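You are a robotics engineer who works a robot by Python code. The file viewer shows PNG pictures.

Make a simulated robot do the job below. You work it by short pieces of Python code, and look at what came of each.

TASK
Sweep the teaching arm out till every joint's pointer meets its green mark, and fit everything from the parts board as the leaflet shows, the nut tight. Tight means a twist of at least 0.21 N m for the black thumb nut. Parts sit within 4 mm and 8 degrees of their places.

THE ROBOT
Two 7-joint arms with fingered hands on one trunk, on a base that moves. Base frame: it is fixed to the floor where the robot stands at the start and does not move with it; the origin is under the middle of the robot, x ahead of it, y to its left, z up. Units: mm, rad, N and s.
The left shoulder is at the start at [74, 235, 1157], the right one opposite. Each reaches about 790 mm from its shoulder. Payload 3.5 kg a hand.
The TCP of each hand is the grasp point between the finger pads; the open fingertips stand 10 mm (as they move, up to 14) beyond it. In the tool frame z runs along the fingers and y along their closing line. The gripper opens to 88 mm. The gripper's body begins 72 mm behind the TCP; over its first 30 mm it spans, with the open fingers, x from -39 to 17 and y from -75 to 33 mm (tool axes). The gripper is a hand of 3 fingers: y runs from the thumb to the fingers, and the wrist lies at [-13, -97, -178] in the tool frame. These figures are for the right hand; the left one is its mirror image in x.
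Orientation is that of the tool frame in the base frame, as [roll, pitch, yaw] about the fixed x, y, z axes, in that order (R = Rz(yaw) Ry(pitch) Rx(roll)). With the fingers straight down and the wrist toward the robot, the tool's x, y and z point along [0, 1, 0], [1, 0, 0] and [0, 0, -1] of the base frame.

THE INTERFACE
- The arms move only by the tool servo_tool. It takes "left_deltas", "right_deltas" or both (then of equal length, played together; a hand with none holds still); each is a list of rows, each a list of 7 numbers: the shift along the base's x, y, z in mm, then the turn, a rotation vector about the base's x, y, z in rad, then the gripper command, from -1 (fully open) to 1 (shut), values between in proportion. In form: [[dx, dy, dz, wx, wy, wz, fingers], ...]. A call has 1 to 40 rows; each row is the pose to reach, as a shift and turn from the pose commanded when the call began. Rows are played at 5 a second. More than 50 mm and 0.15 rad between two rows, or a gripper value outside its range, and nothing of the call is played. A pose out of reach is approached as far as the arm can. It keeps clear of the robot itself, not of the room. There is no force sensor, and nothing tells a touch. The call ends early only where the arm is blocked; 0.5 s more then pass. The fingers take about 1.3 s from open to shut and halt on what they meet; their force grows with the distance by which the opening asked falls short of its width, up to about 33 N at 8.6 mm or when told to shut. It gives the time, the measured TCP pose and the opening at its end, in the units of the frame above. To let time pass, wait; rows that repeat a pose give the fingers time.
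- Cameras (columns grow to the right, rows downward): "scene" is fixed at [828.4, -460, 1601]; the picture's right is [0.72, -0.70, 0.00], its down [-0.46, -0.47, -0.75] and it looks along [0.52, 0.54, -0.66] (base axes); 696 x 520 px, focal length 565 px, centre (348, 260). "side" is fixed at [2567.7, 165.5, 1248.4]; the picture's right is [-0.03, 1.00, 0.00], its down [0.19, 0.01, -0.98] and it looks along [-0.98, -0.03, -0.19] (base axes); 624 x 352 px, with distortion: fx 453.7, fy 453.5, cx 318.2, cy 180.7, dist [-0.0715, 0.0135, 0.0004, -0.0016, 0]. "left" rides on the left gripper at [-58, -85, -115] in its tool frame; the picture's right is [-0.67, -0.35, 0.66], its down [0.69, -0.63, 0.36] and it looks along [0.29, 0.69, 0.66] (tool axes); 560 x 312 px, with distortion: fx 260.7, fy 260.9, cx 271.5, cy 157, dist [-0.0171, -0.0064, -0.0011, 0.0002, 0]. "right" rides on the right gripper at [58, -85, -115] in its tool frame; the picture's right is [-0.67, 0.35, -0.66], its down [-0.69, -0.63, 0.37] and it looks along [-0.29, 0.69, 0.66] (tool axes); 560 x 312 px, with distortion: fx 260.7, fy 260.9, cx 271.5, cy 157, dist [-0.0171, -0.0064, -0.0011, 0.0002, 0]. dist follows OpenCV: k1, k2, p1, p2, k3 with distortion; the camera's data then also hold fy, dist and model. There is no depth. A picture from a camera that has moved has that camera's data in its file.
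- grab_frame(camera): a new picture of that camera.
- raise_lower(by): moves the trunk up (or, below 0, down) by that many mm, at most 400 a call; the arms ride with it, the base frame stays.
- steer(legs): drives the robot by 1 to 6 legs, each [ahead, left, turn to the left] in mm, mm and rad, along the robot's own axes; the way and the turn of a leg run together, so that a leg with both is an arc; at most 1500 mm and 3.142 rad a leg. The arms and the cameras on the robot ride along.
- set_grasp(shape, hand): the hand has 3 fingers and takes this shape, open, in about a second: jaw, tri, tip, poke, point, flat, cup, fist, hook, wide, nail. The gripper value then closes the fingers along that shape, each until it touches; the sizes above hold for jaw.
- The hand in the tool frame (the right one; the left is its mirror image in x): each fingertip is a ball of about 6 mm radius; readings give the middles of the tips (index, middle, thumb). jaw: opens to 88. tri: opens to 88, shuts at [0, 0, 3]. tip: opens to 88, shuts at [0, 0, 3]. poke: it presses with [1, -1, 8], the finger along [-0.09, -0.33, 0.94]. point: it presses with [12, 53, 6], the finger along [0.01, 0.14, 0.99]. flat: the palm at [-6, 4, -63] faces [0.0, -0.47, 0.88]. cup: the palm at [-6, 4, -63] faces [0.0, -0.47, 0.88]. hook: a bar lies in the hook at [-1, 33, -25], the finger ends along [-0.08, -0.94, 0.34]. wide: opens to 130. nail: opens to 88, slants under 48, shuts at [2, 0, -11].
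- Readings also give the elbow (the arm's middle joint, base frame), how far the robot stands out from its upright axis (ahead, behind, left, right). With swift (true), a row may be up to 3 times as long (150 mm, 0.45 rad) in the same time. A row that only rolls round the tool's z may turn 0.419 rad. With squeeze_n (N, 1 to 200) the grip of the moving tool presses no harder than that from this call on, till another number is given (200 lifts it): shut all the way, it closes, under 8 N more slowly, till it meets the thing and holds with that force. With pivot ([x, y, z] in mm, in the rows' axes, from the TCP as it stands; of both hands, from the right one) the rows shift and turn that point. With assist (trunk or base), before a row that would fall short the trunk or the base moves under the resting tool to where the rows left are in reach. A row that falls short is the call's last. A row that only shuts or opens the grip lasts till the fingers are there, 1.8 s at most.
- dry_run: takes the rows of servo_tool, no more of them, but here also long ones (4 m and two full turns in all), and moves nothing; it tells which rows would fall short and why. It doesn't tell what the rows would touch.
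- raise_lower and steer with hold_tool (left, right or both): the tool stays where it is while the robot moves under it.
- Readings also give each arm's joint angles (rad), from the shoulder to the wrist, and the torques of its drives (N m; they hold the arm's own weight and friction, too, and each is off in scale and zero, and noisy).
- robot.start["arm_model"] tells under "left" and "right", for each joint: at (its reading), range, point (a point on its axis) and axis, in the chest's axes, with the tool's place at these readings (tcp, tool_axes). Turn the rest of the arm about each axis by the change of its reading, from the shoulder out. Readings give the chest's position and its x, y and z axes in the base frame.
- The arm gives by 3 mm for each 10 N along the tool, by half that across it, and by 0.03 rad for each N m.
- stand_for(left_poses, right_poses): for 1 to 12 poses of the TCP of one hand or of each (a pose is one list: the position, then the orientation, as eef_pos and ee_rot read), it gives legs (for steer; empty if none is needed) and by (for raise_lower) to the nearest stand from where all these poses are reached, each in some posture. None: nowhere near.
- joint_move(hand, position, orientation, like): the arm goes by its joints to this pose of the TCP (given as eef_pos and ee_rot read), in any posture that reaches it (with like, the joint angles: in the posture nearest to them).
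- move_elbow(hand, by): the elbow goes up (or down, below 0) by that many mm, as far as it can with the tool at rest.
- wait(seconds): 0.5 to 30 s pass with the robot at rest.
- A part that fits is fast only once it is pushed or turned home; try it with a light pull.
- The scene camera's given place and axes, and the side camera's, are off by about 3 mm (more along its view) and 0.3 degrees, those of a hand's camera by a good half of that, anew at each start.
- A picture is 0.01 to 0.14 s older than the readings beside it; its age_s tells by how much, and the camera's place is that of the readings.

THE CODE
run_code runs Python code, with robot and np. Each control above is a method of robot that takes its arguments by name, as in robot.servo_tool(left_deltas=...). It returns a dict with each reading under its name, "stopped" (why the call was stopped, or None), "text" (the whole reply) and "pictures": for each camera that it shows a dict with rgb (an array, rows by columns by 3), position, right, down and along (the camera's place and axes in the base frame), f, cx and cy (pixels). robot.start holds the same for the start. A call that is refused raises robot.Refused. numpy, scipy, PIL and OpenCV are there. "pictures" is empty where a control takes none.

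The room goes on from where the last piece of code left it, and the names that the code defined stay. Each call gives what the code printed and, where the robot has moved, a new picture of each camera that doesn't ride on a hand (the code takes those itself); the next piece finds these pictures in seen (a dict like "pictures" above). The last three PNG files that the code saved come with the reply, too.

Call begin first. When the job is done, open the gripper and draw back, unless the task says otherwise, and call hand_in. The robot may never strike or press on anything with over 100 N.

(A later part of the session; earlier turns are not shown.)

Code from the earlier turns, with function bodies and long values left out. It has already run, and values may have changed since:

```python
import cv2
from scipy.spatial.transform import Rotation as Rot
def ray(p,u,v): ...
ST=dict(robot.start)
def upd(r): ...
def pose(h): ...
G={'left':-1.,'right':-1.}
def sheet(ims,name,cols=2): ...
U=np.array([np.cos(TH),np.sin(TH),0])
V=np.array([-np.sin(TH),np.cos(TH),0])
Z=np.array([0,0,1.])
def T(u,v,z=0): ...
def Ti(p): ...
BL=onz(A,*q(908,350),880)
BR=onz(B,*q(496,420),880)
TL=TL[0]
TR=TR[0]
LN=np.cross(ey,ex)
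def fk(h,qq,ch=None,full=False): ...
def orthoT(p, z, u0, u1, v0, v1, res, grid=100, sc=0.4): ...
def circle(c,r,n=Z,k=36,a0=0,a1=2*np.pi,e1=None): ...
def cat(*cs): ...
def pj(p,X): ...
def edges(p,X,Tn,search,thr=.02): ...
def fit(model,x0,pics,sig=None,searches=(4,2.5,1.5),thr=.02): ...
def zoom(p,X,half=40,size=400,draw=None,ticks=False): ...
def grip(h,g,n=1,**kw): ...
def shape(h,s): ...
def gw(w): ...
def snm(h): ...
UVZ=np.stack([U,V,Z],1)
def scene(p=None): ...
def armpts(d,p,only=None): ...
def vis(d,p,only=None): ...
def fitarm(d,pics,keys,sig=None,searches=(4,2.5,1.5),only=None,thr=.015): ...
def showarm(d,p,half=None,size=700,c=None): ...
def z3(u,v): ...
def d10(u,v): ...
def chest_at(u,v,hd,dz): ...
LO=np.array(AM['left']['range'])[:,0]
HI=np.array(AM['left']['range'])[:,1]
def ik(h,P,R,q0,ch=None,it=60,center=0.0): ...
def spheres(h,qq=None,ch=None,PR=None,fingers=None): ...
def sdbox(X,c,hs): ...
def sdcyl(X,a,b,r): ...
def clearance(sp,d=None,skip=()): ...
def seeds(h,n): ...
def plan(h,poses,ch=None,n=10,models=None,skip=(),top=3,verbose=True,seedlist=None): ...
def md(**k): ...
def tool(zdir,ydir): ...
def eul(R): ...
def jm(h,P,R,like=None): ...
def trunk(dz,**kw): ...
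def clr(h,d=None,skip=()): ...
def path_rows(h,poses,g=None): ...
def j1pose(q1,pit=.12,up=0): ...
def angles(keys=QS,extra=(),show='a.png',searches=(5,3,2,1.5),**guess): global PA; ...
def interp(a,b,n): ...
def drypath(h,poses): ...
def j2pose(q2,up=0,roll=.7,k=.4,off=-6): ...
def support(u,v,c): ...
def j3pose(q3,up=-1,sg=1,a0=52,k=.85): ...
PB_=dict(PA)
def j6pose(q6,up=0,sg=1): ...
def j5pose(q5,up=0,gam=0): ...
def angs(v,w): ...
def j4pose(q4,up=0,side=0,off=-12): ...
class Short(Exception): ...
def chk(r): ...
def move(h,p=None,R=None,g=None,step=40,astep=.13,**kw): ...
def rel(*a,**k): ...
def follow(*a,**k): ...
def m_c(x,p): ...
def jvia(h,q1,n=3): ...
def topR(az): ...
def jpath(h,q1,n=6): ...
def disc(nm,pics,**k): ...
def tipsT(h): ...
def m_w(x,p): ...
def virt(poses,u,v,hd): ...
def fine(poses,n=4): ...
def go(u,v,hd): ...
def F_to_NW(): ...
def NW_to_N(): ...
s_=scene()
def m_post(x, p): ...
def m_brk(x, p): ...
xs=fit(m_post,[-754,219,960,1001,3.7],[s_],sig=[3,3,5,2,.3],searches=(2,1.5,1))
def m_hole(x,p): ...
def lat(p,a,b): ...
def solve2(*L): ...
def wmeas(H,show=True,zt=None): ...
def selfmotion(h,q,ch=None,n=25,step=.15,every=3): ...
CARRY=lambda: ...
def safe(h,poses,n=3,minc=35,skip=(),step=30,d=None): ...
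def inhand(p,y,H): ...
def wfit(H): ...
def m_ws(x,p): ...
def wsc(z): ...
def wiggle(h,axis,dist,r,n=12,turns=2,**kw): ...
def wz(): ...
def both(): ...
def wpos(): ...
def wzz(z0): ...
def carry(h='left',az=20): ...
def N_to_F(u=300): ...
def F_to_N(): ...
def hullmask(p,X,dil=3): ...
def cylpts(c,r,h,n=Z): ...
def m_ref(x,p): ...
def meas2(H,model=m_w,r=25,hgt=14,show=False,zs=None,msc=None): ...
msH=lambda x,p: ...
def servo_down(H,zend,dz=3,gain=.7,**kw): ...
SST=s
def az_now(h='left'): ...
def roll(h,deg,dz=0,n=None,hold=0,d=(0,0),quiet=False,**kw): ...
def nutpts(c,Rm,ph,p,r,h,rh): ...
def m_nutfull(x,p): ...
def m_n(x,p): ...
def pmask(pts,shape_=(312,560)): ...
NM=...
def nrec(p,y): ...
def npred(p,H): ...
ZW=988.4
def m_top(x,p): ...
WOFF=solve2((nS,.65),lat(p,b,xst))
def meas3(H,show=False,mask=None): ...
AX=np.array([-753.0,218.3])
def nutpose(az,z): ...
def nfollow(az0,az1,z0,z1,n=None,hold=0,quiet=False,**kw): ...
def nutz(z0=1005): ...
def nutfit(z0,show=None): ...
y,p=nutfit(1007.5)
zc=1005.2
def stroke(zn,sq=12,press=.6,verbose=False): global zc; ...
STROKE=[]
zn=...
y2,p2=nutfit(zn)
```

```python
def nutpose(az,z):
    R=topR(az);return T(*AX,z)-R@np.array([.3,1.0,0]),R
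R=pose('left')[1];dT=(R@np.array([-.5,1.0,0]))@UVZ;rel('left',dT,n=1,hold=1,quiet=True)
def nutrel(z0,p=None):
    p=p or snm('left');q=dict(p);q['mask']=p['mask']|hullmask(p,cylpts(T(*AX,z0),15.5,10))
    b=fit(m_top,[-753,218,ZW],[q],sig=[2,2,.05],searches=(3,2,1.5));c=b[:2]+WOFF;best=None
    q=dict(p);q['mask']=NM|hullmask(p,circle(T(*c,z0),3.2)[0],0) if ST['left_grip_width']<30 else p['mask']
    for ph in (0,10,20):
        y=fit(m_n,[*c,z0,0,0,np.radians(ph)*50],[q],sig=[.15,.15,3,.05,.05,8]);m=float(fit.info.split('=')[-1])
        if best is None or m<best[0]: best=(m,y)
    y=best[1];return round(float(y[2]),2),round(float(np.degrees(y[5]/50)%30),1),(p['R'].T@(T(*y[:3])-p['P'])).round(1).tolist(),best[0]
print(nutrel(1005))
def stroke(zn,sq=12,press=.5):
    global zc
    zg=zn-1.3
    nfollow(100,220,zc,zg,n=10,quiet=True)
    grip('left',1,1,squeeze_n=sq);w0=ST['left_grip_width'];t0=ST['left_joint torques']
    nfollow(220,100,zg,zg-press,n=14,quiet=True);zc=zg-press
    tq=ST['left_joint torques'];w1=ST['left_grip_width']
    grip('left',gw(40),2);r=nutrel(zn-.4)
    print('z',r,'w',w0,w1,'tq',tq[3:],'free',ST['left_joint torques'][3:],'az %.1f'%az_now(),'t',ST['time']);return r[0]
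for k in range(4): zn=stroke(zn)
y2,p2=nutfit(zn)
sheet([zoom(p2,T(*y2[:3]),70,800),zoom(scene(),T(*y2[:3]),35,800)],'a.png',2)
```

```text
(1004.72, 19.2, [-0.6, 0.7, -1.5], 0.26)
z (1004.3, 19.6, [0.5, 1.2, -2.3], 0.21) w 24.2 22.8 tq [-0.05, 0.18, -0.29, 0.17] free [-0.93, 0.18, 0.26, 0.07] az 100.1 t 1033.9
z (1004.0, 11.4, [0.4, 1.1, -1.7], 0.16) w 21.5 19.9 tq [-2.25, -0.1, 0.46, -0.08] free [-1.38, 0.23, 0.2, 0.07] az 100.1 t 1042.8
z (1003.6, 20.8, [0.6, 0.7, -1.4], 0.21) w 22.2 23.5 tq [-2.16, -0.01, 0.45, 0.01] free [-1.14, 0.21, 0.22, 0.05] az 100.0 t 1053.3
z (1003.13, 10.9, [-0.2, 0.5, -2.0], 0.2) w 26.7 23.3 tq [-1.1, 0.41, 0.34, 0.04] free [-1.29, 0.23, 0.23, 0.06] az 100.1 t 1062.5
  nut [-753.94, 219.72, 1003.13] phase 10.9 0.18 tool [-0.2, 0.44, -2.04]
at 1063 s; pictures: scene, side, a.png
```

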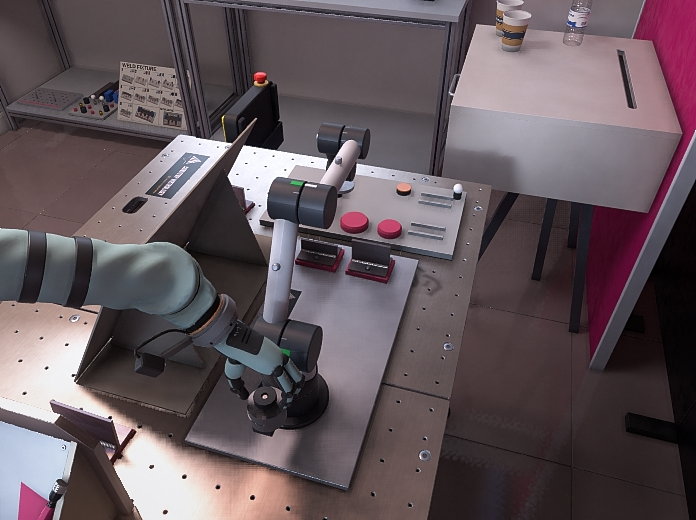

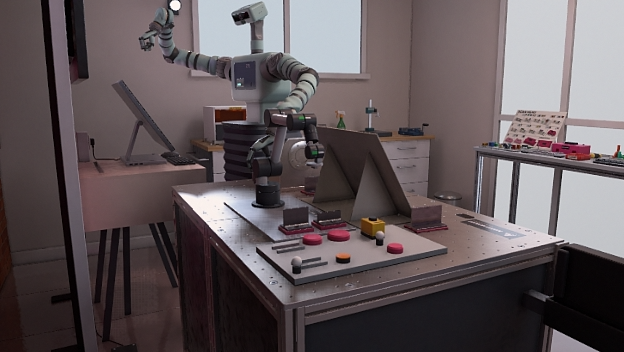

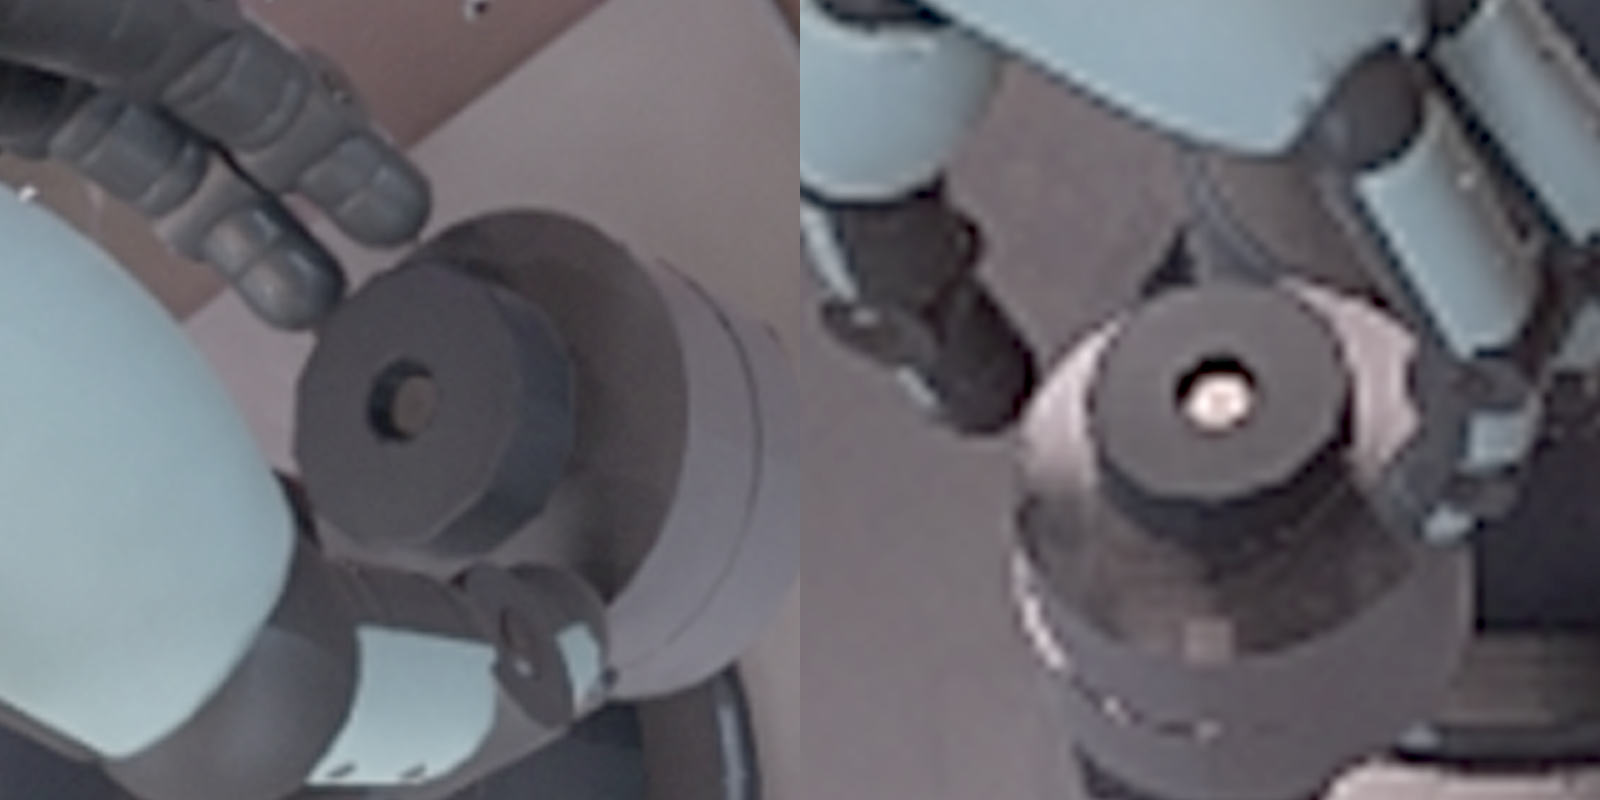

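```python
def wrench(h,dt,sig=(.4,.5,.4,.25,.07,.07,.025)):
    q=np.array(ST[h+'_joint angles']);P,R,pts,ax=fk(h,q,None,True)
    J=np.r_[np.cross(ax,(P-pts)/1000).T,ax.T];W=1/np.array(sig)
    A_=np.r_[J.T*W[:,None],np.diag([1/30]*3+[1/.15,1/.15,1/2])];w=np.linalg.lstsq(A_,np.r_[dt*W,np.zeros(6)],rcond=None)[0]
    return (w[:3]@UVZ).round(1),(w[3:]@UVZ).round(3)
zg=zn-1.3
nfollow(100,220,zc,zg,n=10,quiet=True);zc=zg
BASE={}
for a_ in range(220,100,-10):
    nfollow(a_,a_-10,zc,zc,n=2,quiet=True);BASE[a_-10]=np.array(ST['left_joint torques'])
print({k:v[4:].tolist() for k,v in BASE.items()})
def phase(z0,ph0):
    p=snm('left');q=dict(p);q['mask']=NM|hullmask(p,circle(T(*AX,z0),3.2)[0],0);best=None
    for ph in (ph0,ph0+10,ph0-10):
        y=fit(m_n,[*Ti(p['P']+p['R']@np.array([.3,1,-1.5]))[:2],z0,0,0,np.radians(ph)*50],[q],sig=[1.5,1.5,.05,.05,.05,8]);m=float(fit.info.split('=')[-1])
        if best is None or m<best[0]: best=(m,y)
    return np.degrees(best[1][5]/50)%30,best[0]
def slowstroke(sq,lim=.3,a0=220,a1=100):
    global zc
    grip('left',1,1,squeeze_n=sq);ph,m=phase(zn,10);print('start phase %.1f'%ph,m,'w',ST['left_grip_width'])
    for a_ in range(a0,a1,-10):
        nfollow(a_,a_-10,zc,zc-.03,n=2,quiet=True);zc-=.03
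        F,M=wrench('left',np.array(ST['left_joint torques'])-BASE[a_-10]);ph1,m=phase(zn,ph-10)
        print(a_-10,'az %.1f'%az_now(),'dphase %.1f'%((ph1-ph+20)%30-20),m,'F',F.tolist(),'M',M.tolist(),'t7 %.2f'%(ST['left_joint torques'][6]-BASE[a_-10][6]),'w',ST['left_grip_width']);ph=ph1
        if abs(M[2])>lim: break
    return a_-10
nfollow(100,220,zc,zc,n=10,quiet=True)
a_end=slowstroke(14)
```

```text
{210: [-0.23, -0.15, 0.07], 200: [-0.32, -0.13, 0.09], 190: [-0.47, -0.16, 0.09], 180: [-0.81, -0.18, 0.11], 170: [-0.74, 0.05, 0.05], 160: [-0.32, 0.04, 0.11], 150: [-0.23, 0.1, 0.08], 140: [-0.11, 0.12, 0.08], 130: [0.05, 0.2, 0.01], 120: [0.16, 0.27, 0.05], 110: [0.04, 0.26, 0.12], 100: [0.15, 0.27, 0.1]}
start phase 24.1 0.18 w 23.1
210 az 210.1 dphase -6.3 0.29 F [-3.2, -0.2, -0.0] M [-0.092, -0.038, -0.1] t7 -0.09 w 23.0
200 az 200.2 dphase -8.2 0.31 F [-2.3, 0.4, 0.1] M [-0.01, 0.011, -0.072] t7 -0.11 w 23.1
190 az 189.9 dphase -10.8 0.21 F [-4.9, 1.8, 0.4] M [-0.01, 0.017, 0.005] t7 -0.11 w 23.4
180 az 180.1 dphase -14.0 0.23 F [-6.2, 4.3, 2.2] M [-0.134, 0.035, 0.003] t7 -0.09 w 23.3
170 az 170.0 dphase -7.1 0.28 F [-7.8, 4.4, 2.2] M [0.026, -0.04, 0.182] t7 -0.03 w 23.3
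160 az 160.2 dphase -12.3 0.21 F [-3.5, 3.3, 2.2] M [0.049, -0.09, 0.02] t7 -0.11 w 23.3
150 az 150.0 dphase -7.8 0.2 F [-2.1, 2.7, 2.2] M [-0.042, 0.003, -0.062] t7 -0.08 w 23.2
140 az 140.3 dphase -14.4 0.23 F [3.6, -1.2, 0.5] M [0.057, 0.034, 0.014] t7 -0.01 w 23.2
130 az 130.0 dphase -7.6 0.19 F [4.6, -0.8, -2.7] M [0.051, -0.068, 0.121] t7 -0.01 w 23.2
120 az 119.9 dphase -14.3 0.3 F [2.9, 3.3, 2.8] M [0.125, -0.084, 0.175] t7 -0.04 w 23.0
110 az 109.9 dphase -7.5 0.32 F [1.8, 3.9, 2.1] M [-0.165, 0.112, -0.198] t7 -0.18 w 23.1
100 az 100.2 dphase -13.2 0.23 F [0.7, 2.5, 0.4] M [-0.1, 0.014, -0.099] t7 -0.12 w 23.1
at 1091 s; pictures: scene, side
```

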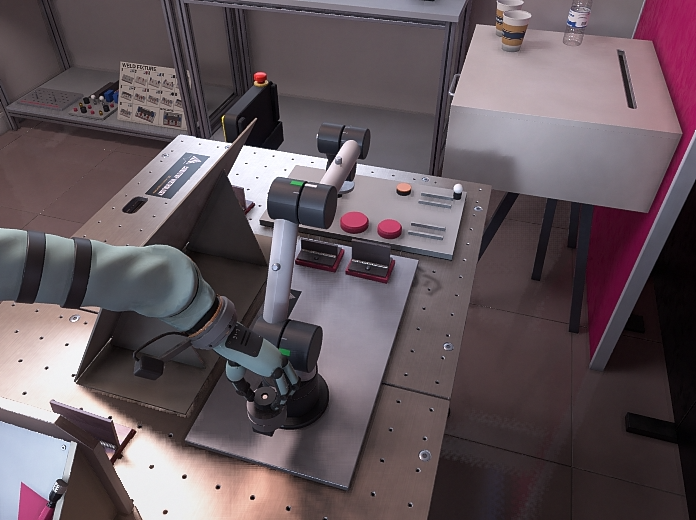

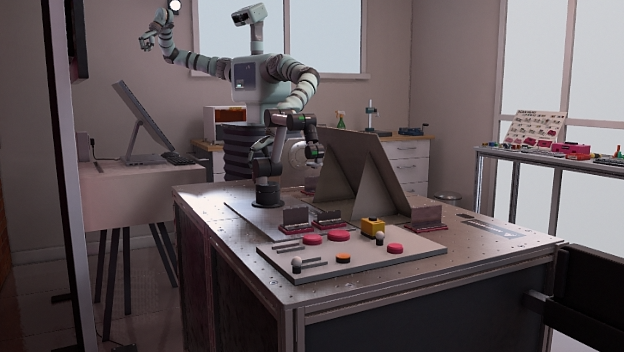

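```python
def back():
    global zc,zn
    grip('left',gw(40),2);r=nutrel(zn-.3);print('nut',r);zn=r[0];zg=max(zn-1.3,1000.6)
    nfollow(a_end,220,zc,zg,quiet=True);zc=zg
back();a_end=slowstroke(14,lim=.45)
```

```text
nut (1002.82, 23.6, [1.7, 1.5, -2.4], 0.19)
start phase 0.9 0.27 w 24.0
210 az 210.1 dphase -4.1 0.29 F [2.5, -0.7, -0.0] M [0.018, 0.023, -0.017] t7 0.04 w 22.1
200 az 199.9 dphase -10.5 0.33 F [-2.2, 0.4, 2.7] M [-0.114, -0.099, -0.034] t7 0.03 w 22.3
190 az 189.8 dphase -15.9 0.29 F [2.4, 0.2, -0.1] M [0.061, 0.12, -0.042] t7 -0.06 w 22.5
180 az 180.0 dphase -4.3 0.33 F [-3.7, 1.8, 0.8] M [-0.074, 0.087, -0.071] t7 -0.10 w 22.5
170 az 169.9 dphase -15.6 0.38 F [-3.7, 1.3, 0.3] M [0.015, -0.091, 0.138] t7 0.04 w 22.3
160 az 160.3 dphase -6.0 0.29 F [1.2, -4.5, -3.3] M [0.303, -0.114, 0.126] t7 0.02 w 22.4
150 az 150.0 dphase -3.3 0.36 F [0.6, -1.3, -1.3] M [0.064, -0.038, -0.013] t7 -0.03 w 22.4
140 az 140.3 dphase -17.4 0.18 F [3.1, -3.3, -1.1] M [0.015, 0.1, -0.117] t7 -0.02 w 22.4
130 az 130.1 dphase -11.1 0.27 F [7.4, -7.7, -7.9] M [0.078, -0.062, 0.148] t7 0.10 w 22.4
120 az 120.2 dphase -10.7 0.31 F [-2.6, 0.5, -0.1] M [0.006, -0.145, 0.089] t7 0.05 w 23.0
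110 az 110.1 dphase -9.3 0.33 F [-1.9, 0.1, 0.0] M [-0.153, 0.08, -0.16] t7 -0.02 w 22.8
100 az 100.0 dphase -18.4 0.36 F [-2.4, -0.7, -2.0] M [-0.107, 0.031, -0.07] t7 0.03 w 22.3
at 1107 s; pictures: scene, side
```

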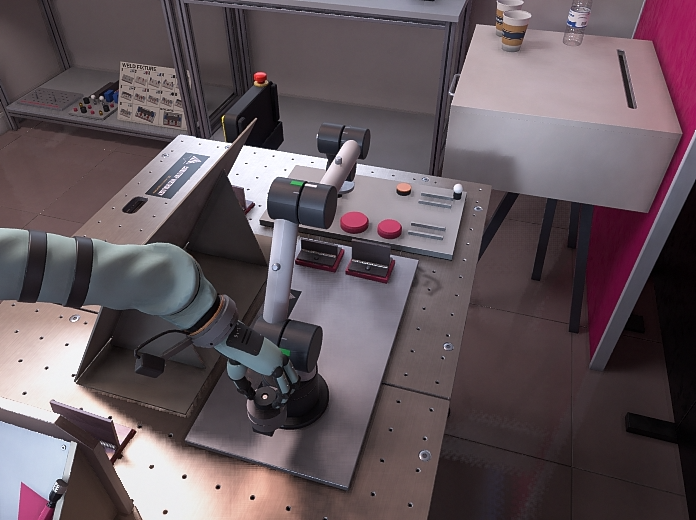

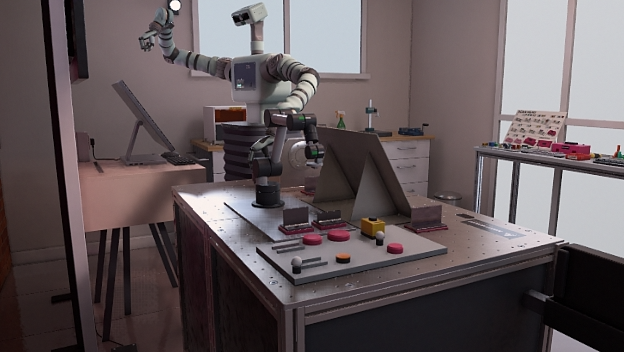

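```python
back();a_end=slowstroke(14,lim=.45)
```

```text
nut (1002.15, 29.0, [0.5, 0.8, -1.9], 0.22)
start phase 28.8 0.27 w 25.0
210 az 210.1 dphase -5.4 0.24 F [0.5, -0.3, 0.3] M [-0.085, -0.048, -0.152] t7 -0.04 w 23.0
200 az 200.0 dphase -2.0 0.22 F [-1.9, 1.9, 0.7] M [-0.063, 0.033, -0.1] t7 -0.13 w 22.7
190 az 189.8 dphase -12.7 0.27 F [-0.1, 0.1, -0.3] M [0.153, 0.104, 0.069] t7 -0.06 w 23.6
180 az 180.1 dphase -9.9 0.22 F [-4.7, 4.5, 0.6] M [-0.117, 0.115, -0.126] t7 -0.21 w 21.9
170 az 170.2 dphase -13.4 0.26 F [-1.0, 2.9, 0.1] M [0.121, 0.108, 0.18] t7 -0.02 w 22.1
160 az 159.9 dphase -3.6 0.21 F [-0.8, 4.0, 2.5] M [-0.006, 0.171, -0.227] t7 -0.26 w 22.0
150 az 150.1 dphase -10.1 0.14 F [-0.6, 3.8, 3.1] M [0.022, 0.057, -0.2] t7 -0.25 w 21.6
140 az 140.5 dphase -6.0 0.28 F [3.0, 2.2, 0.6] M [-0.027, 0.117, -0.242] t7 -0.24 w 21.6
130 az 130.2 dphase -6.8 0.25 F [6.4, 0.3, -1.8] M [-0.052, -0.009, -0.143] t7 -0.22 w 22.2
120 az 120.2 dphase -5.9 0.27 F [4.6, 2.6, 1.0] M [0.086, -0.078, -0.061] t7 -0.25 w 22.2
110 az 110.2 dphase -2.0 0.33 F [3.1, 4.1, 2.0] M [-0.181, 0.041, -0.359] t7 -0.38 w 22.2
100 az 100.3 dphase -18.9 0.36 F [3.5, 3.1, -0.2] M [-0.164, 0.151, -0.427] t7 -0.39 w 22.2
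at 1123 s; pictures: scene, side
```

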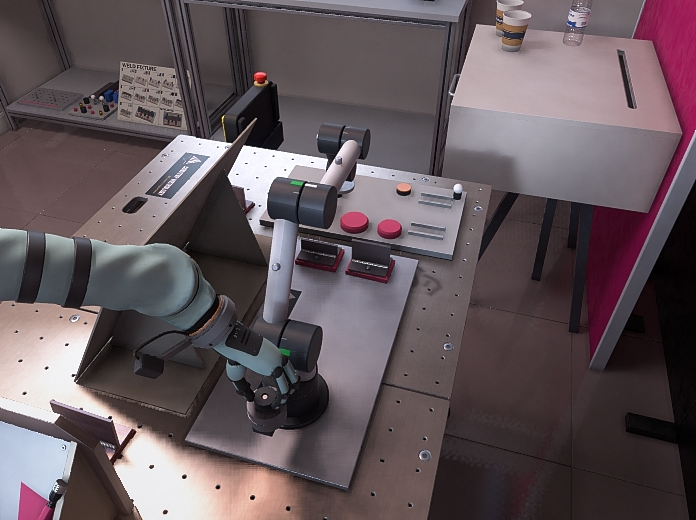

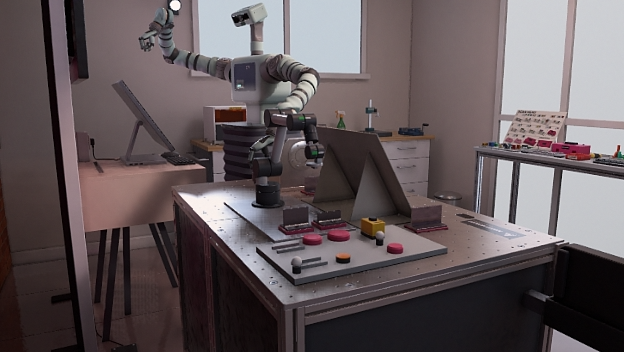

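```python
def tqavg(h,n=4):
    L=[]
    for k in range(n):
        upd(robot.wait(seconds=.5));L.append(ST[h+'_joint torques'])
    return np.array(L)
A_=tqavg('left');print(A_.round(2).tolist());pL=snm('left');PL_,RL_=pose('left');print(ST['left_fingertips'])
grip('left',gw(40),2)
B_=tqavg('left');print(B_.round(2).tolist());pU=snm('left');PU_,RU_=pose('left')
print(wrench('left',A_.mean(0)-B_.mean(0)),'t7',(A_.mean(0)-B_.mean(0)).round(2),'spring',(Rot.from_matrix(RU_@RL_.T).as_rotvec()@UVZ).round(4).tolist(),((PU_-PL_)@UVZ).round(2))
print(nutrel(1002))
q=np.array(ST['left_joint angles']);P,R,pts,ax=fk('left',q,None,True);J=np.r_[np.cross(ax,(P-pts)/1000).T,ax.T];print(np.r_[UVZ.T@J[:3],UVZ.T@J[3:]].T.round(3).tolist())
sheet([zoom(pL,T(*AX,1002),70,800),zoom(pU,T(*AX,1002),70,800)],'a.png',2)
```

```text
[[5.7, 21.83, 4.78, -2.51, -0.38, 0.07, -0.23], [5.68, 21.55, 4.73, -2.58, -0.37, 0.12, -0.23], [5.62, 21.66, 4.54, -2.81, -0.36, 0.06, -0.19], [5.61, 21.45, 4.77, -2.45, -0.38, 0.09, -0.18]]
[[-6.7, 17.5, 2.8], [7.9, 16.8, 3.0], [-0.3, -17.0, 1.5]]
[[6.53, 19.73, 5.46, -1.22, 0.25, 0.21, 0.05], [6.63, 19.34, 5.35, -1.19, 0.26, 0.2, 0.07], [6.87, 19.38, 5.51, -1.28, 0.21, 0.21, 0.09], [6.62, 19.45, 5.31, -0.98, 0.23, 0.23, 0.06]]
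(array([2.5, 3. , 0.7]), array([ 0.1, -0. , -0.2])) t7 [-1.   2.1 -0.7 -1.4 -0.6 -0.1 -0.3] spring [0.0006, 0.0021, -0.001] [-0.1  1.  -1.5]
(1002.43, 17.8, [-0.5, 1.6, -2.4], 0.17)
[[0.009, -0.497, 0.395, -0.922, -0.252, -0.295], [0.45, 0.247, 0.406, 0.108, -0.898, 0.427], [0.061, -0.287, 0.306, -0.987, -0.048, 0.15], [-0.383, -0.213, -0.046, -0.155, 0.465, -0.871], [-0.076, -0.099, 0.052, -0.568, 0.68, 0.464], [0.123, -0.103, 0.06, -0.597, -0.277, 0.753], [-0.027, -0.015, 0.008, -0.106, 0.593, 0.798]]
at 1129 s; pictures: scene, side, a.png
```

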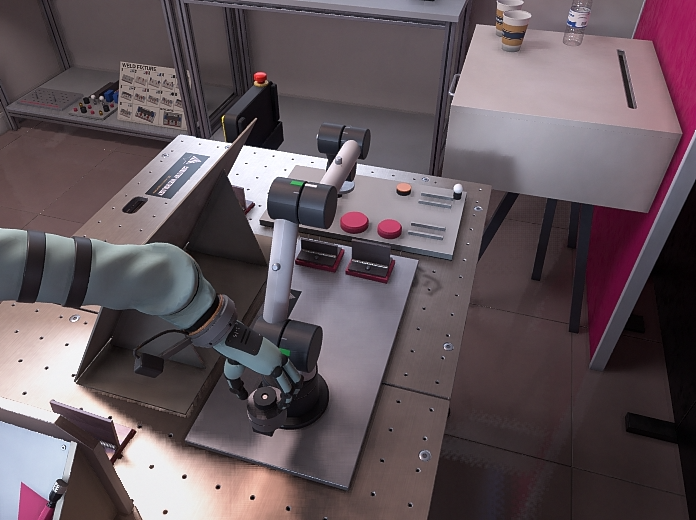

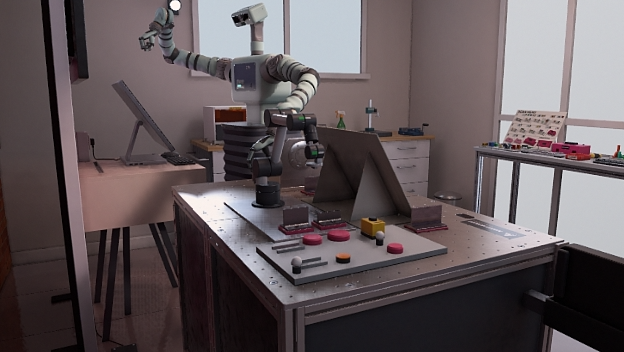

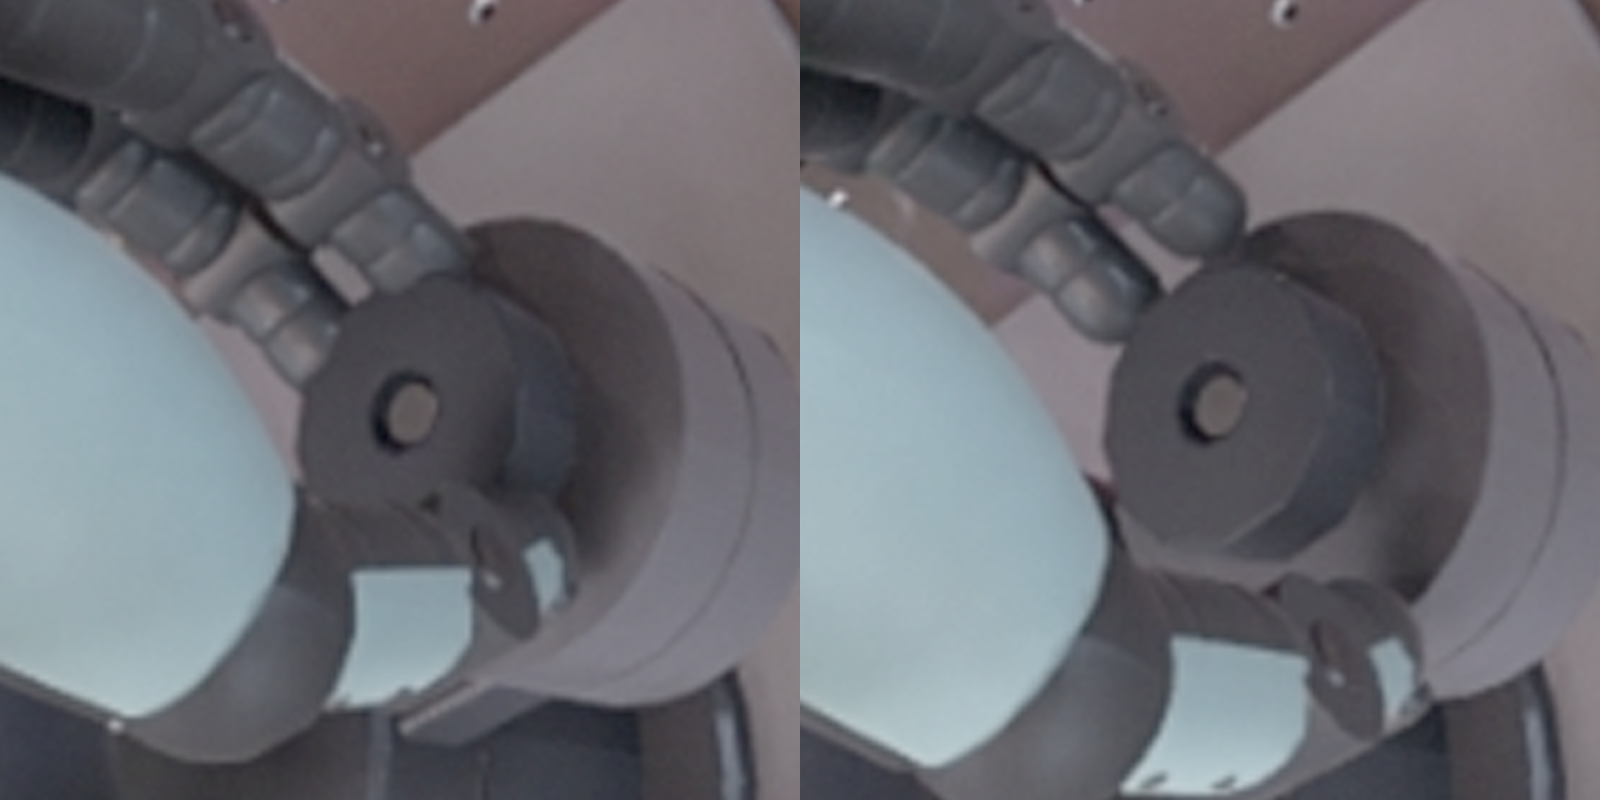

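```python
ph0=nutrel(1002.3);print(ph0)
nfollow(100,140,zc,1001,quiet=True);zc=1001
B5={}
for a_ in range(140,100,-5):
    nfollow(a_,a_-5,zc,zc,n=1,hold=1,quiet=True);B5[a_-5]=tqavg('left',2).mean(0)
nfollow(100,140,zc,zc,quiet=True)
grip('left',1,1,squeeze_n=24);print('w',ST['left_grip_width'],wrench('left',tqavg('left',2).mean(0)-B5[135]))
for a_ in range(140,100,-5):
    nfollow(a_,a_-5,zc,zc,n=1,hold=1,quiet=True);t_=np.array(ST['left_joint torques']);t2=tqavg('left',2).mean(0)
    F,M=wrench('left',t_-B5[a_-5]);F2,M2=wrench('left',t2-B5[a_-5]);ph1,m=phase(1002.3,10)
    print(a_-5,'az %.1f'%az_now(),'phase %.1f'%ph1,'F',F2.tolist(),'M',M[2],M2.tolist(),'t7 %.2f'%(t2[6]-B5[a_-5][6]),'w',ST['left_grip_width'])
    if M2[2]<-.45: break
a_end=a_-5
grip('left',gw(40),2)
if a_end>100: nfollow(a_end,100,zc,zc,quiet=True)
print(nutrel(1002.3));a_end=100
```

```text
(1002.29, 28.2, [-0.3, 1.7, -2.3], 0.22)
w 20.2 (array([1.5, 1. , 1.4]), array([-0.1, -0. , -0. ]))
135 az 135.3 phase 17.2 F [0.7, -3.0, -3.0] M -0.122 [0.066, -0.027, -0.036] t7 -0.02 w 18.8
130 az 130.4 phase 15.9 F [-1.2, -4.6, -3.5] M -0.159 [0.104, 0.008, -0.092] t7 0.00 w 18.3
125 az 125.4 phase 18.1 F [-2.1, -4.1, -3.4] M -0.273 [0.059, 0.074, -0.232] t7 -0.07 w 18.5
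120 az 120.4 phase 15.2 F [-2.2, -4.1, -2.8] M -0.251 [0.063, 0.058, -0.227] t7 -0.05 w 18.1
115 az 115.3 phase 13.9 F [-2.5, -0.4, -1.0] M -0.38 [0.019, -0.039, -0.212] t7 -0.14 w 17.8
110 az 110.4 phase 15.3 F [-3.2, -0.3, -1.3] M -0.347 [-0.023, 0.057, -0.255] t7 -0.10 w 18.7
105 az 105.8 phase 1.3 F [-3.8, -0.5, -1.0] M -0.25 [0.014, -0.016, -0.258] t7 -0.12 w 18.7
100 az 100.5 phase 28.2 F [-6.9, -0.8, -2.2] M -0.292 [0.027, -0.007, -0.286] t7 -0.05 w 18.7
(1002.28, 24.4, [1.1, 1.8, -0.9], 0.18)
at 1163 s; pictures: scene, side
```

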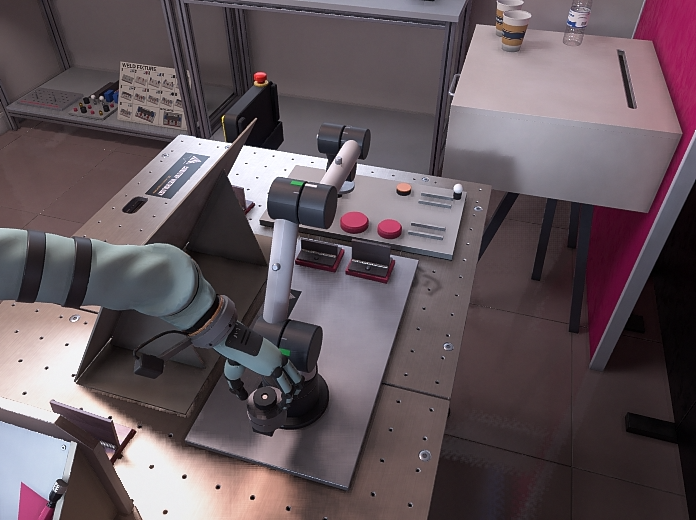

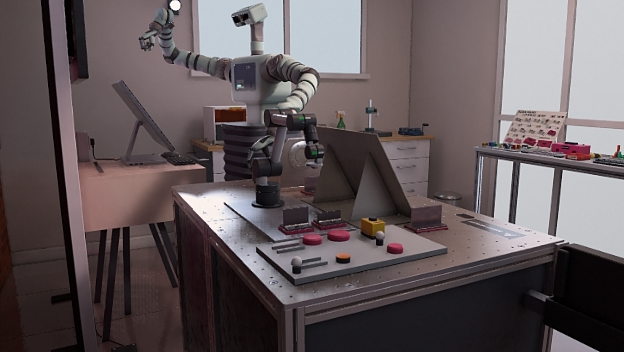

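```python
pV=snm('left')
def nutortho(p,z=1002.3,res=.06):
    y=fit(lambda x,p:cat(circle(T(x[0],x[1],z),14.75,k=60),circle(T(x[0],x[1],z),4.25,k=16)),AX,[p],sig=[3,3],searches=(4,2.5,1.5))
    im=orthoT(p,z,y[0]-22,y[0]+22,y[1]-22,y[1]+22,res,grid=0);g=im.astype(float);lo,hi=np.percentile(g,[3,97]);im=np.clip((g-lo)/(hi-lo)*255,0,255).astype('u1')
    for a in range(0,360,30):
        c=22/res;dx,dy=-np.sin(np.radians(a)),-np.cos(np.radians(a));cv2.line(im,(int(c+dx*17/res),int(c+dy*17/res)),(int(c+dx*20/res),int(c+dy*20/res)),(0,255,0),1)
    return im,y
def phase2(p,z=1002.3):
    y=fit(lambda x,p:cat(circle(T(x[0],x[1],z),14.75,k=60),circle(T(x[0],x[1],z),4.25,k=16)),AX,[p],sig=[3,3],searches=(4,2.5,1.5))
    a=np.radians(np.arange(0,360,2.));e=np.cos(a)[:,None]*U+np.sin(a)[:,None]*V;c=T(*y,z);X=c+14.75*e;Tn=np.cross(Z,e)
    E,n,ok=edges(p,X,Tn,1.5,.012);uv=pj(p,X);du=pj(p,X+e)-uv;r=((E-uv)*n).sum(1)/((du*n).sum(1))
    ok=ok&(abs(r)<.7);A_=np.stack([np.cos(12*a),np.sin(12*a),np.ones_like(a),np.cos(a),np.sin(a),np.cos(2*a),np.sin(2*a)],1)[ok];k=np.linalg.lstsq(A_,r[ok],rcond=None)[0]
    return round(float(np.degrees(np.arctan2(k[1],k[0]))/12%30),1),round(float(np.hypot(k[0],k[1])),2),int(ok.sum())
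print(phase2(pU),phase2(pV),phase2(p2,1003.1))
sheet([nutortho(pU)[0],nutortho(pV)[0]],'a.png',2)
```

```text
(21.3, 0.11, 52) (25.6, 0.21, 56) (20.9, 0.15, 67)
at 1163 s; pictures: a.png
```

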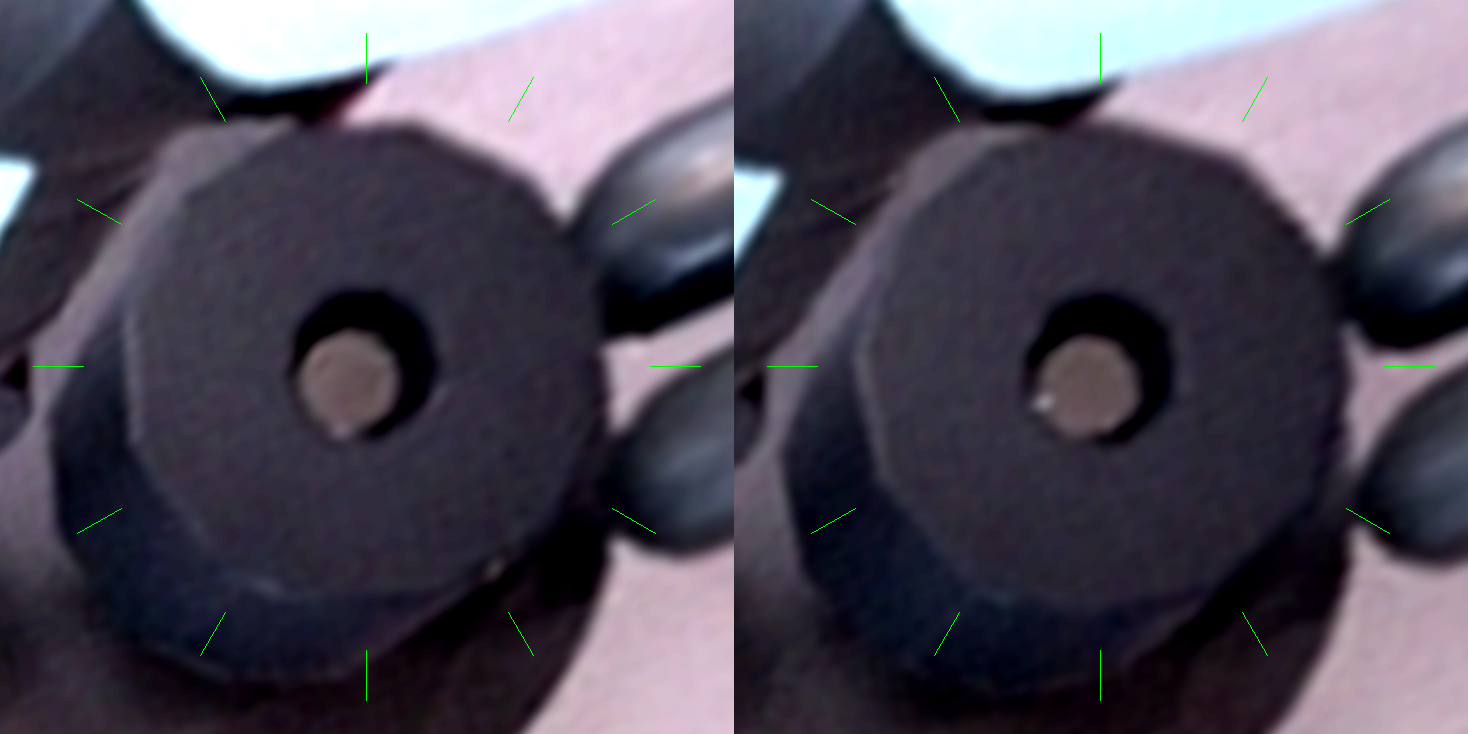

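```python
R=pose('left')[1];rel('left',(R@np.array([.3,.5,0]))@UVZ+[0,0,-.4],n=1,hold=1,quiet=True)
nfollow(100,140,zc,zc,quiet=True)
grip('left',1,1,squeeze_n=26);print('w',ST['left_grip_width'],wrench('left',tqavg('left',2).mean(0)-B5[135]))
for a_ in range(140,100,-5):
    nfollow(a_,a_-5,zc,zc,n=1,hold=1,quiet=True);t_=np.array(ST['left_joint torques']);t2=tqavg('left',3).mean(0)
    F,M=wrench('left',t_-B5[a_-5]);F2,M2=wrench('left',t2-B5[a_-5])
    print(a_-5,'az %.1f'%az_now(),'F',F2.tolist(),'M',M[2],M2.tolist(),'t7 %.2f'%(t2[6]-B5[a_-5][6]),'w',ST['left_grip_width'])
    if M2[2]<-.42: break
a_end=a_-5;pL=snm('left');A_=tqavg('left',4).mean(0)
grip('left',gw(40),2);B_=tqavg('left',4).mean(0);print('loaded-unloaded',wrench('left',A_-B_)[0].tolist(),wrench('left',A_-B_)[1].tolist(),(A_-B_).round(2).tolist())
if a_end>100: nfollow(a_end,100,zc,zc,quiet=True)
a_end=100;pW=snm('left');print(phase2(pV),phase2(pW),nutrel(1002.3))
sheet([nutortho(pV)[0],nutortho(pW)[0]],'a.png',2)
```

```text
w 21.5 (array([0.4, 3.3, 3.7]), array([-0.1, -0. ,  0. ]))
135 az 135.3 F [-1.6, 2.8, 1.9] M 0.112 [-0.096, 0.006, -0.117] t7 -0.09 w 19.1
130 az 130.6 F [-0.4, 2.8, 1.9] M -0.078 [-0.035, -0.012, -0.193] t7 -0.20 w 19.1
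125 az 125.6 F [2.6, 3.2, 1.6] M -0.321 [-0.056, -0.003, -0.372] t7 -0.40 w 18.4
120 az 120.4 F [4.3, 4.3, 2.5] M -0.441 [-0.024, -0.008, -0.395] t7 -0.48 w 18.3
115 az 115.7 F [5.1, 4.9, 4.2] M -0.358 [-0.008, -0.055, -0.379] t7 -0.52 w 18.3
110 az 110.6 F [4.1, 4.0, 2.3] M -0.29 [0.037, -0.068, -0.337] t7 -0.47 w 18.3
105 az 105.5 F [4.1, 4.7, 1.8] M -0.443 [0.024, -0.072, -0.405] t7 -0.54 w 18.3
100 az 100.6 F [4.0, 0.7, 1.2] M -0.271 [0.013, -0.053, -0.419] t7 -0.47 w 18.3
loaded-unloaded [4.4, 0.8, 1.3] [-0.007, 0.004, -0.458] [0.31, 2.51, 0.29, -1.5, -0.54, 0.18, -0.48]
(25.6, 0.21, 56) (0.1, 0.15, 59) (1001.97, 27.8, [0.3, 1.0, -1.3], 0.18)
at 1190 s; pictures: scene, side, a.png
```

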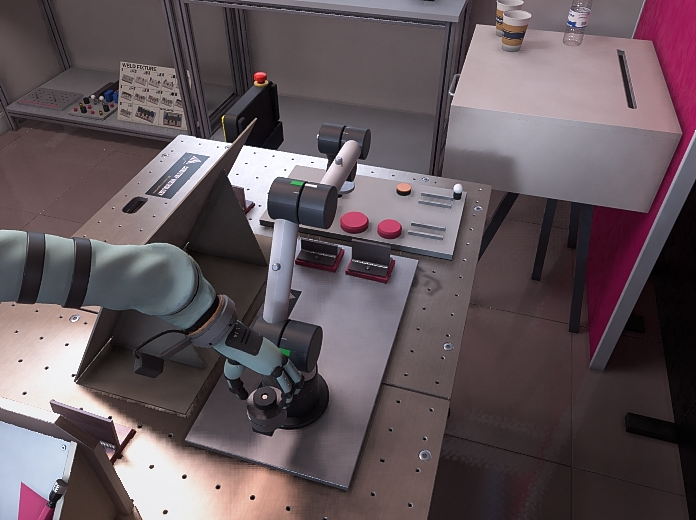

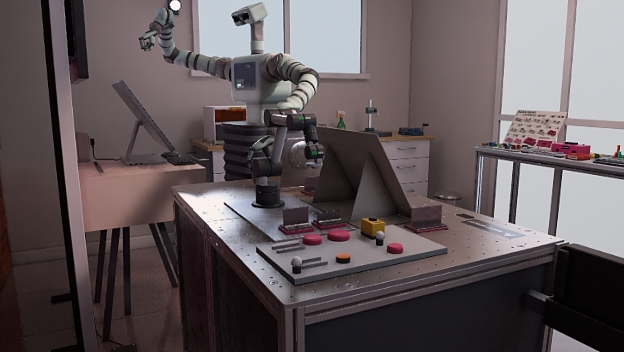

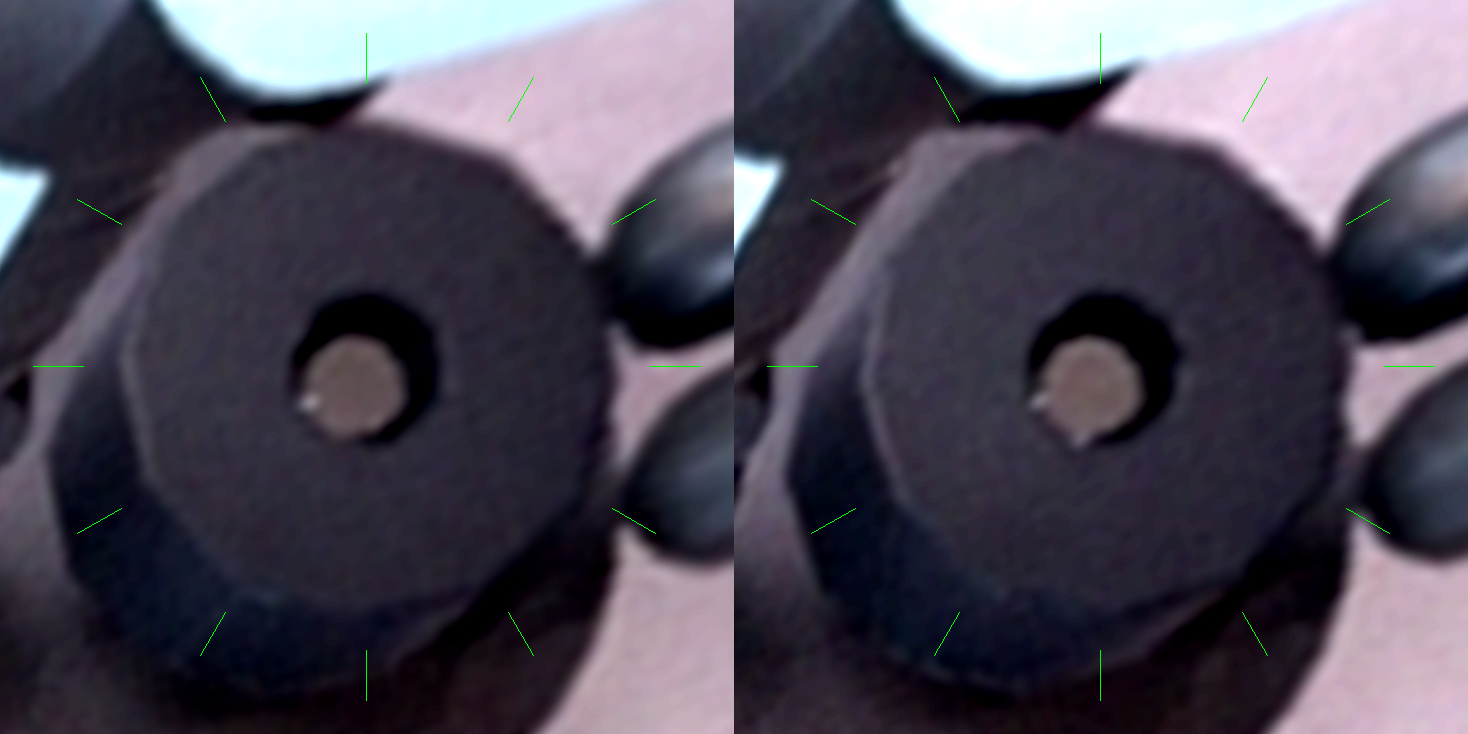

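```python
rel('left',(0,0,25),step=8);rel('left',(-25,0,60),step=20)
shape('left','fist')
p=snm('left')
angles(keys=['q1','q2','q3','q4'],q1=.3,q2=30,q3=60,q4=60,q5=0,q6=30,extra=[p])
print('leaflet TL',Ti(TL),'TR',Ti(TR),'BL',Ti(BL),'BR',Ti(BR),'LN',LN@UVZ)
```

```text
left T [-753.6  219.9 1025.3] rpy [-3.141, -0.002, 0.667] w 39.9 stop None
left T [-779.1  219.5 1085.1] rpy [3.141, 0.0, 0.671] w 39.9 stop None
{'q1': 0.5, 'q2': 31.6, 'q3': 59.6, 'q4': 59.5, 'q5': 0, 'q6': 30} n=528 med=0.42
leaflet TL [-323.6  406.6 1143.3] TR [-741.4  403.6 1143.1] BL [-327.1  550.7  880. ] BR [-740.7  547.8  880. ] LN [-0.   0.9  0.5]
at 1194 s; pictures: scene, side, a.png
```

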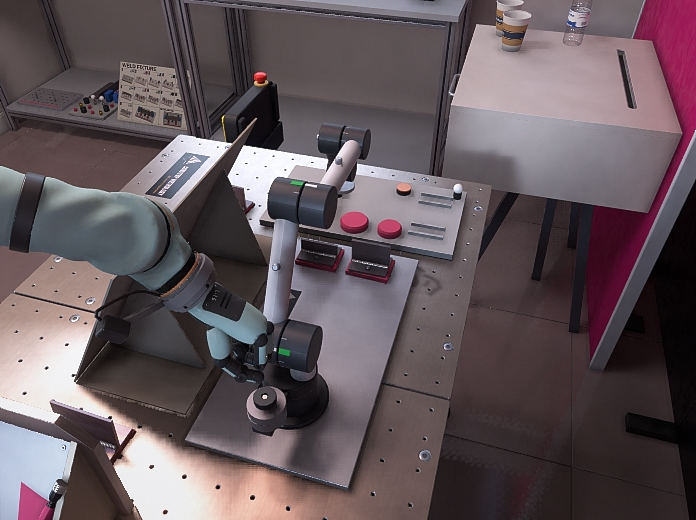

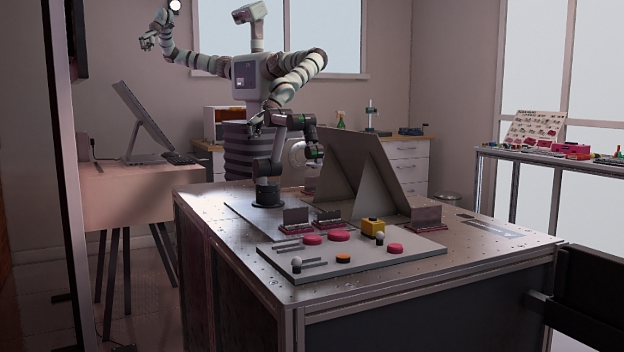

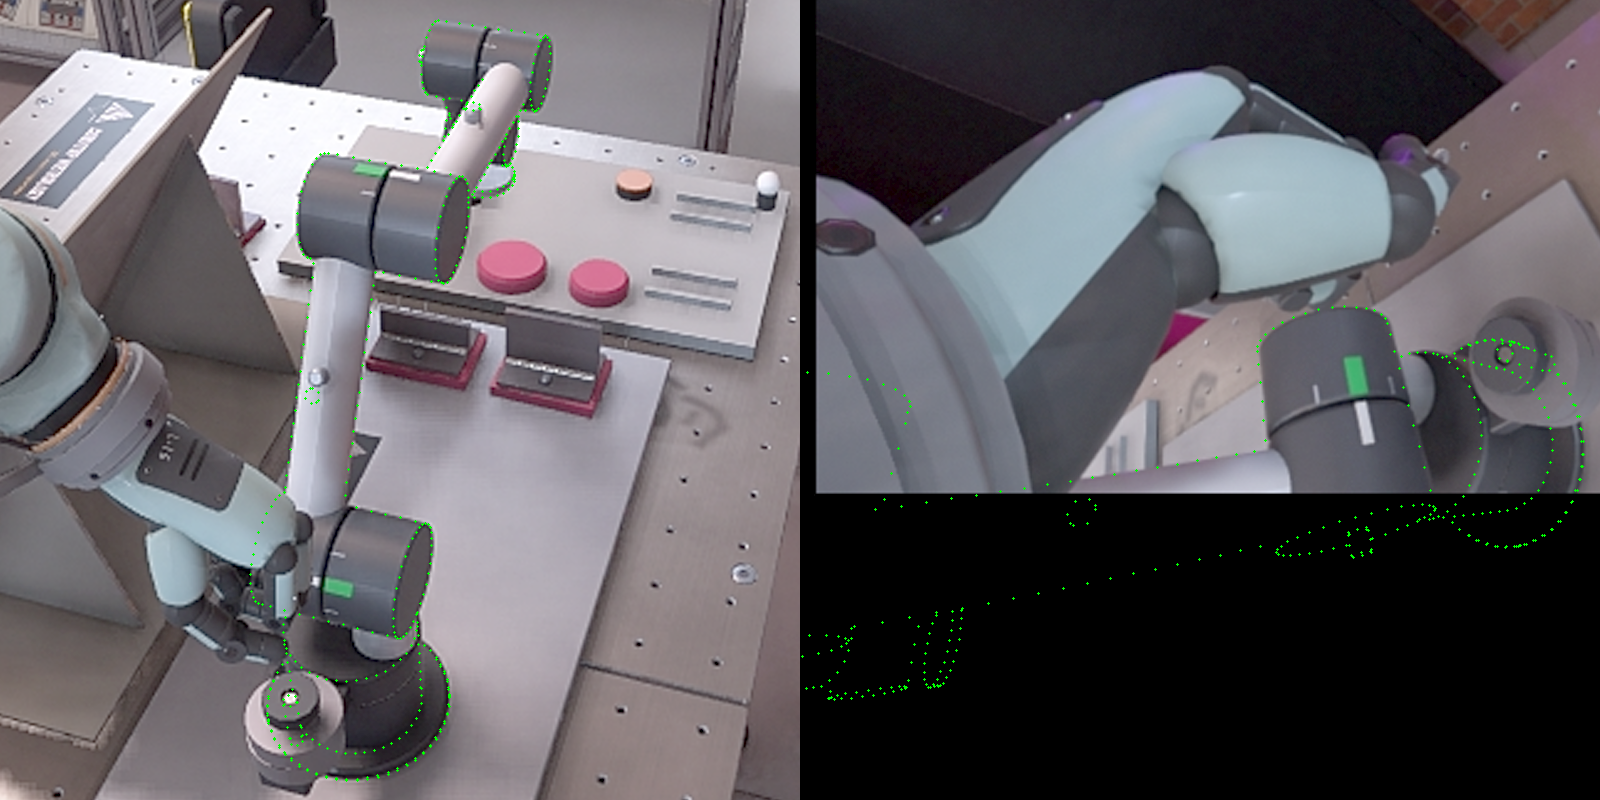

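```python
s=scene()
def onplane(p,uv,o,n):
    c,d=ray(p,*uv);return c+d*((o-c)@n)/(d@n)
for nm,uv in [('apex1',(143,266)),('apex2',(224,165))]: print(nm,Ti(onplane(s,uv,TL-LN*4,LN)).round())
for nm,uv in [('tip1',(203,367)),('base1',(97,343)),('tip2',(266,264)),('plateA',(190,413)),('plateB',(77,382))]: print(nm,Ti(onplane(s,uv,T(0,0,884),Z)).round())
for nm,pic in (('t654',s_),('now',s)):
    d=fitarm(md(q1=.3,q2=30,q3=60,q4=60,q5=0,q6=30),[pic],['q1','q2','q3'],searches=(3,2,1.5),only=['el','wr','t2']);print(nm,[round(d[k],2) for k in ('q1','q2','q3')],fit.info)
zoom.gamma=.7
sheet([zoom(SST,(150,330),130,800,ticks=True),zoom(SST,(230,220),110,800,ticks=True)],'a.png',2)
```

```text
apex1 [-656.  433. 1083.]
apex2 [-427.  420. 1110.]
tip1 [-659.  377.  884.]
base1 [-666.  568.  884.]
tip2 [-404.  379.  884.]
plateA [-740.  355.  884.]
plateB [-742.  549.  884.]
t654 [0.48, 30.88, 59.75] n=139 med=0.28
now [0.35, 31.23, 59.98] n=138 med=0.24
at 1194 s; pictures: a.png
```

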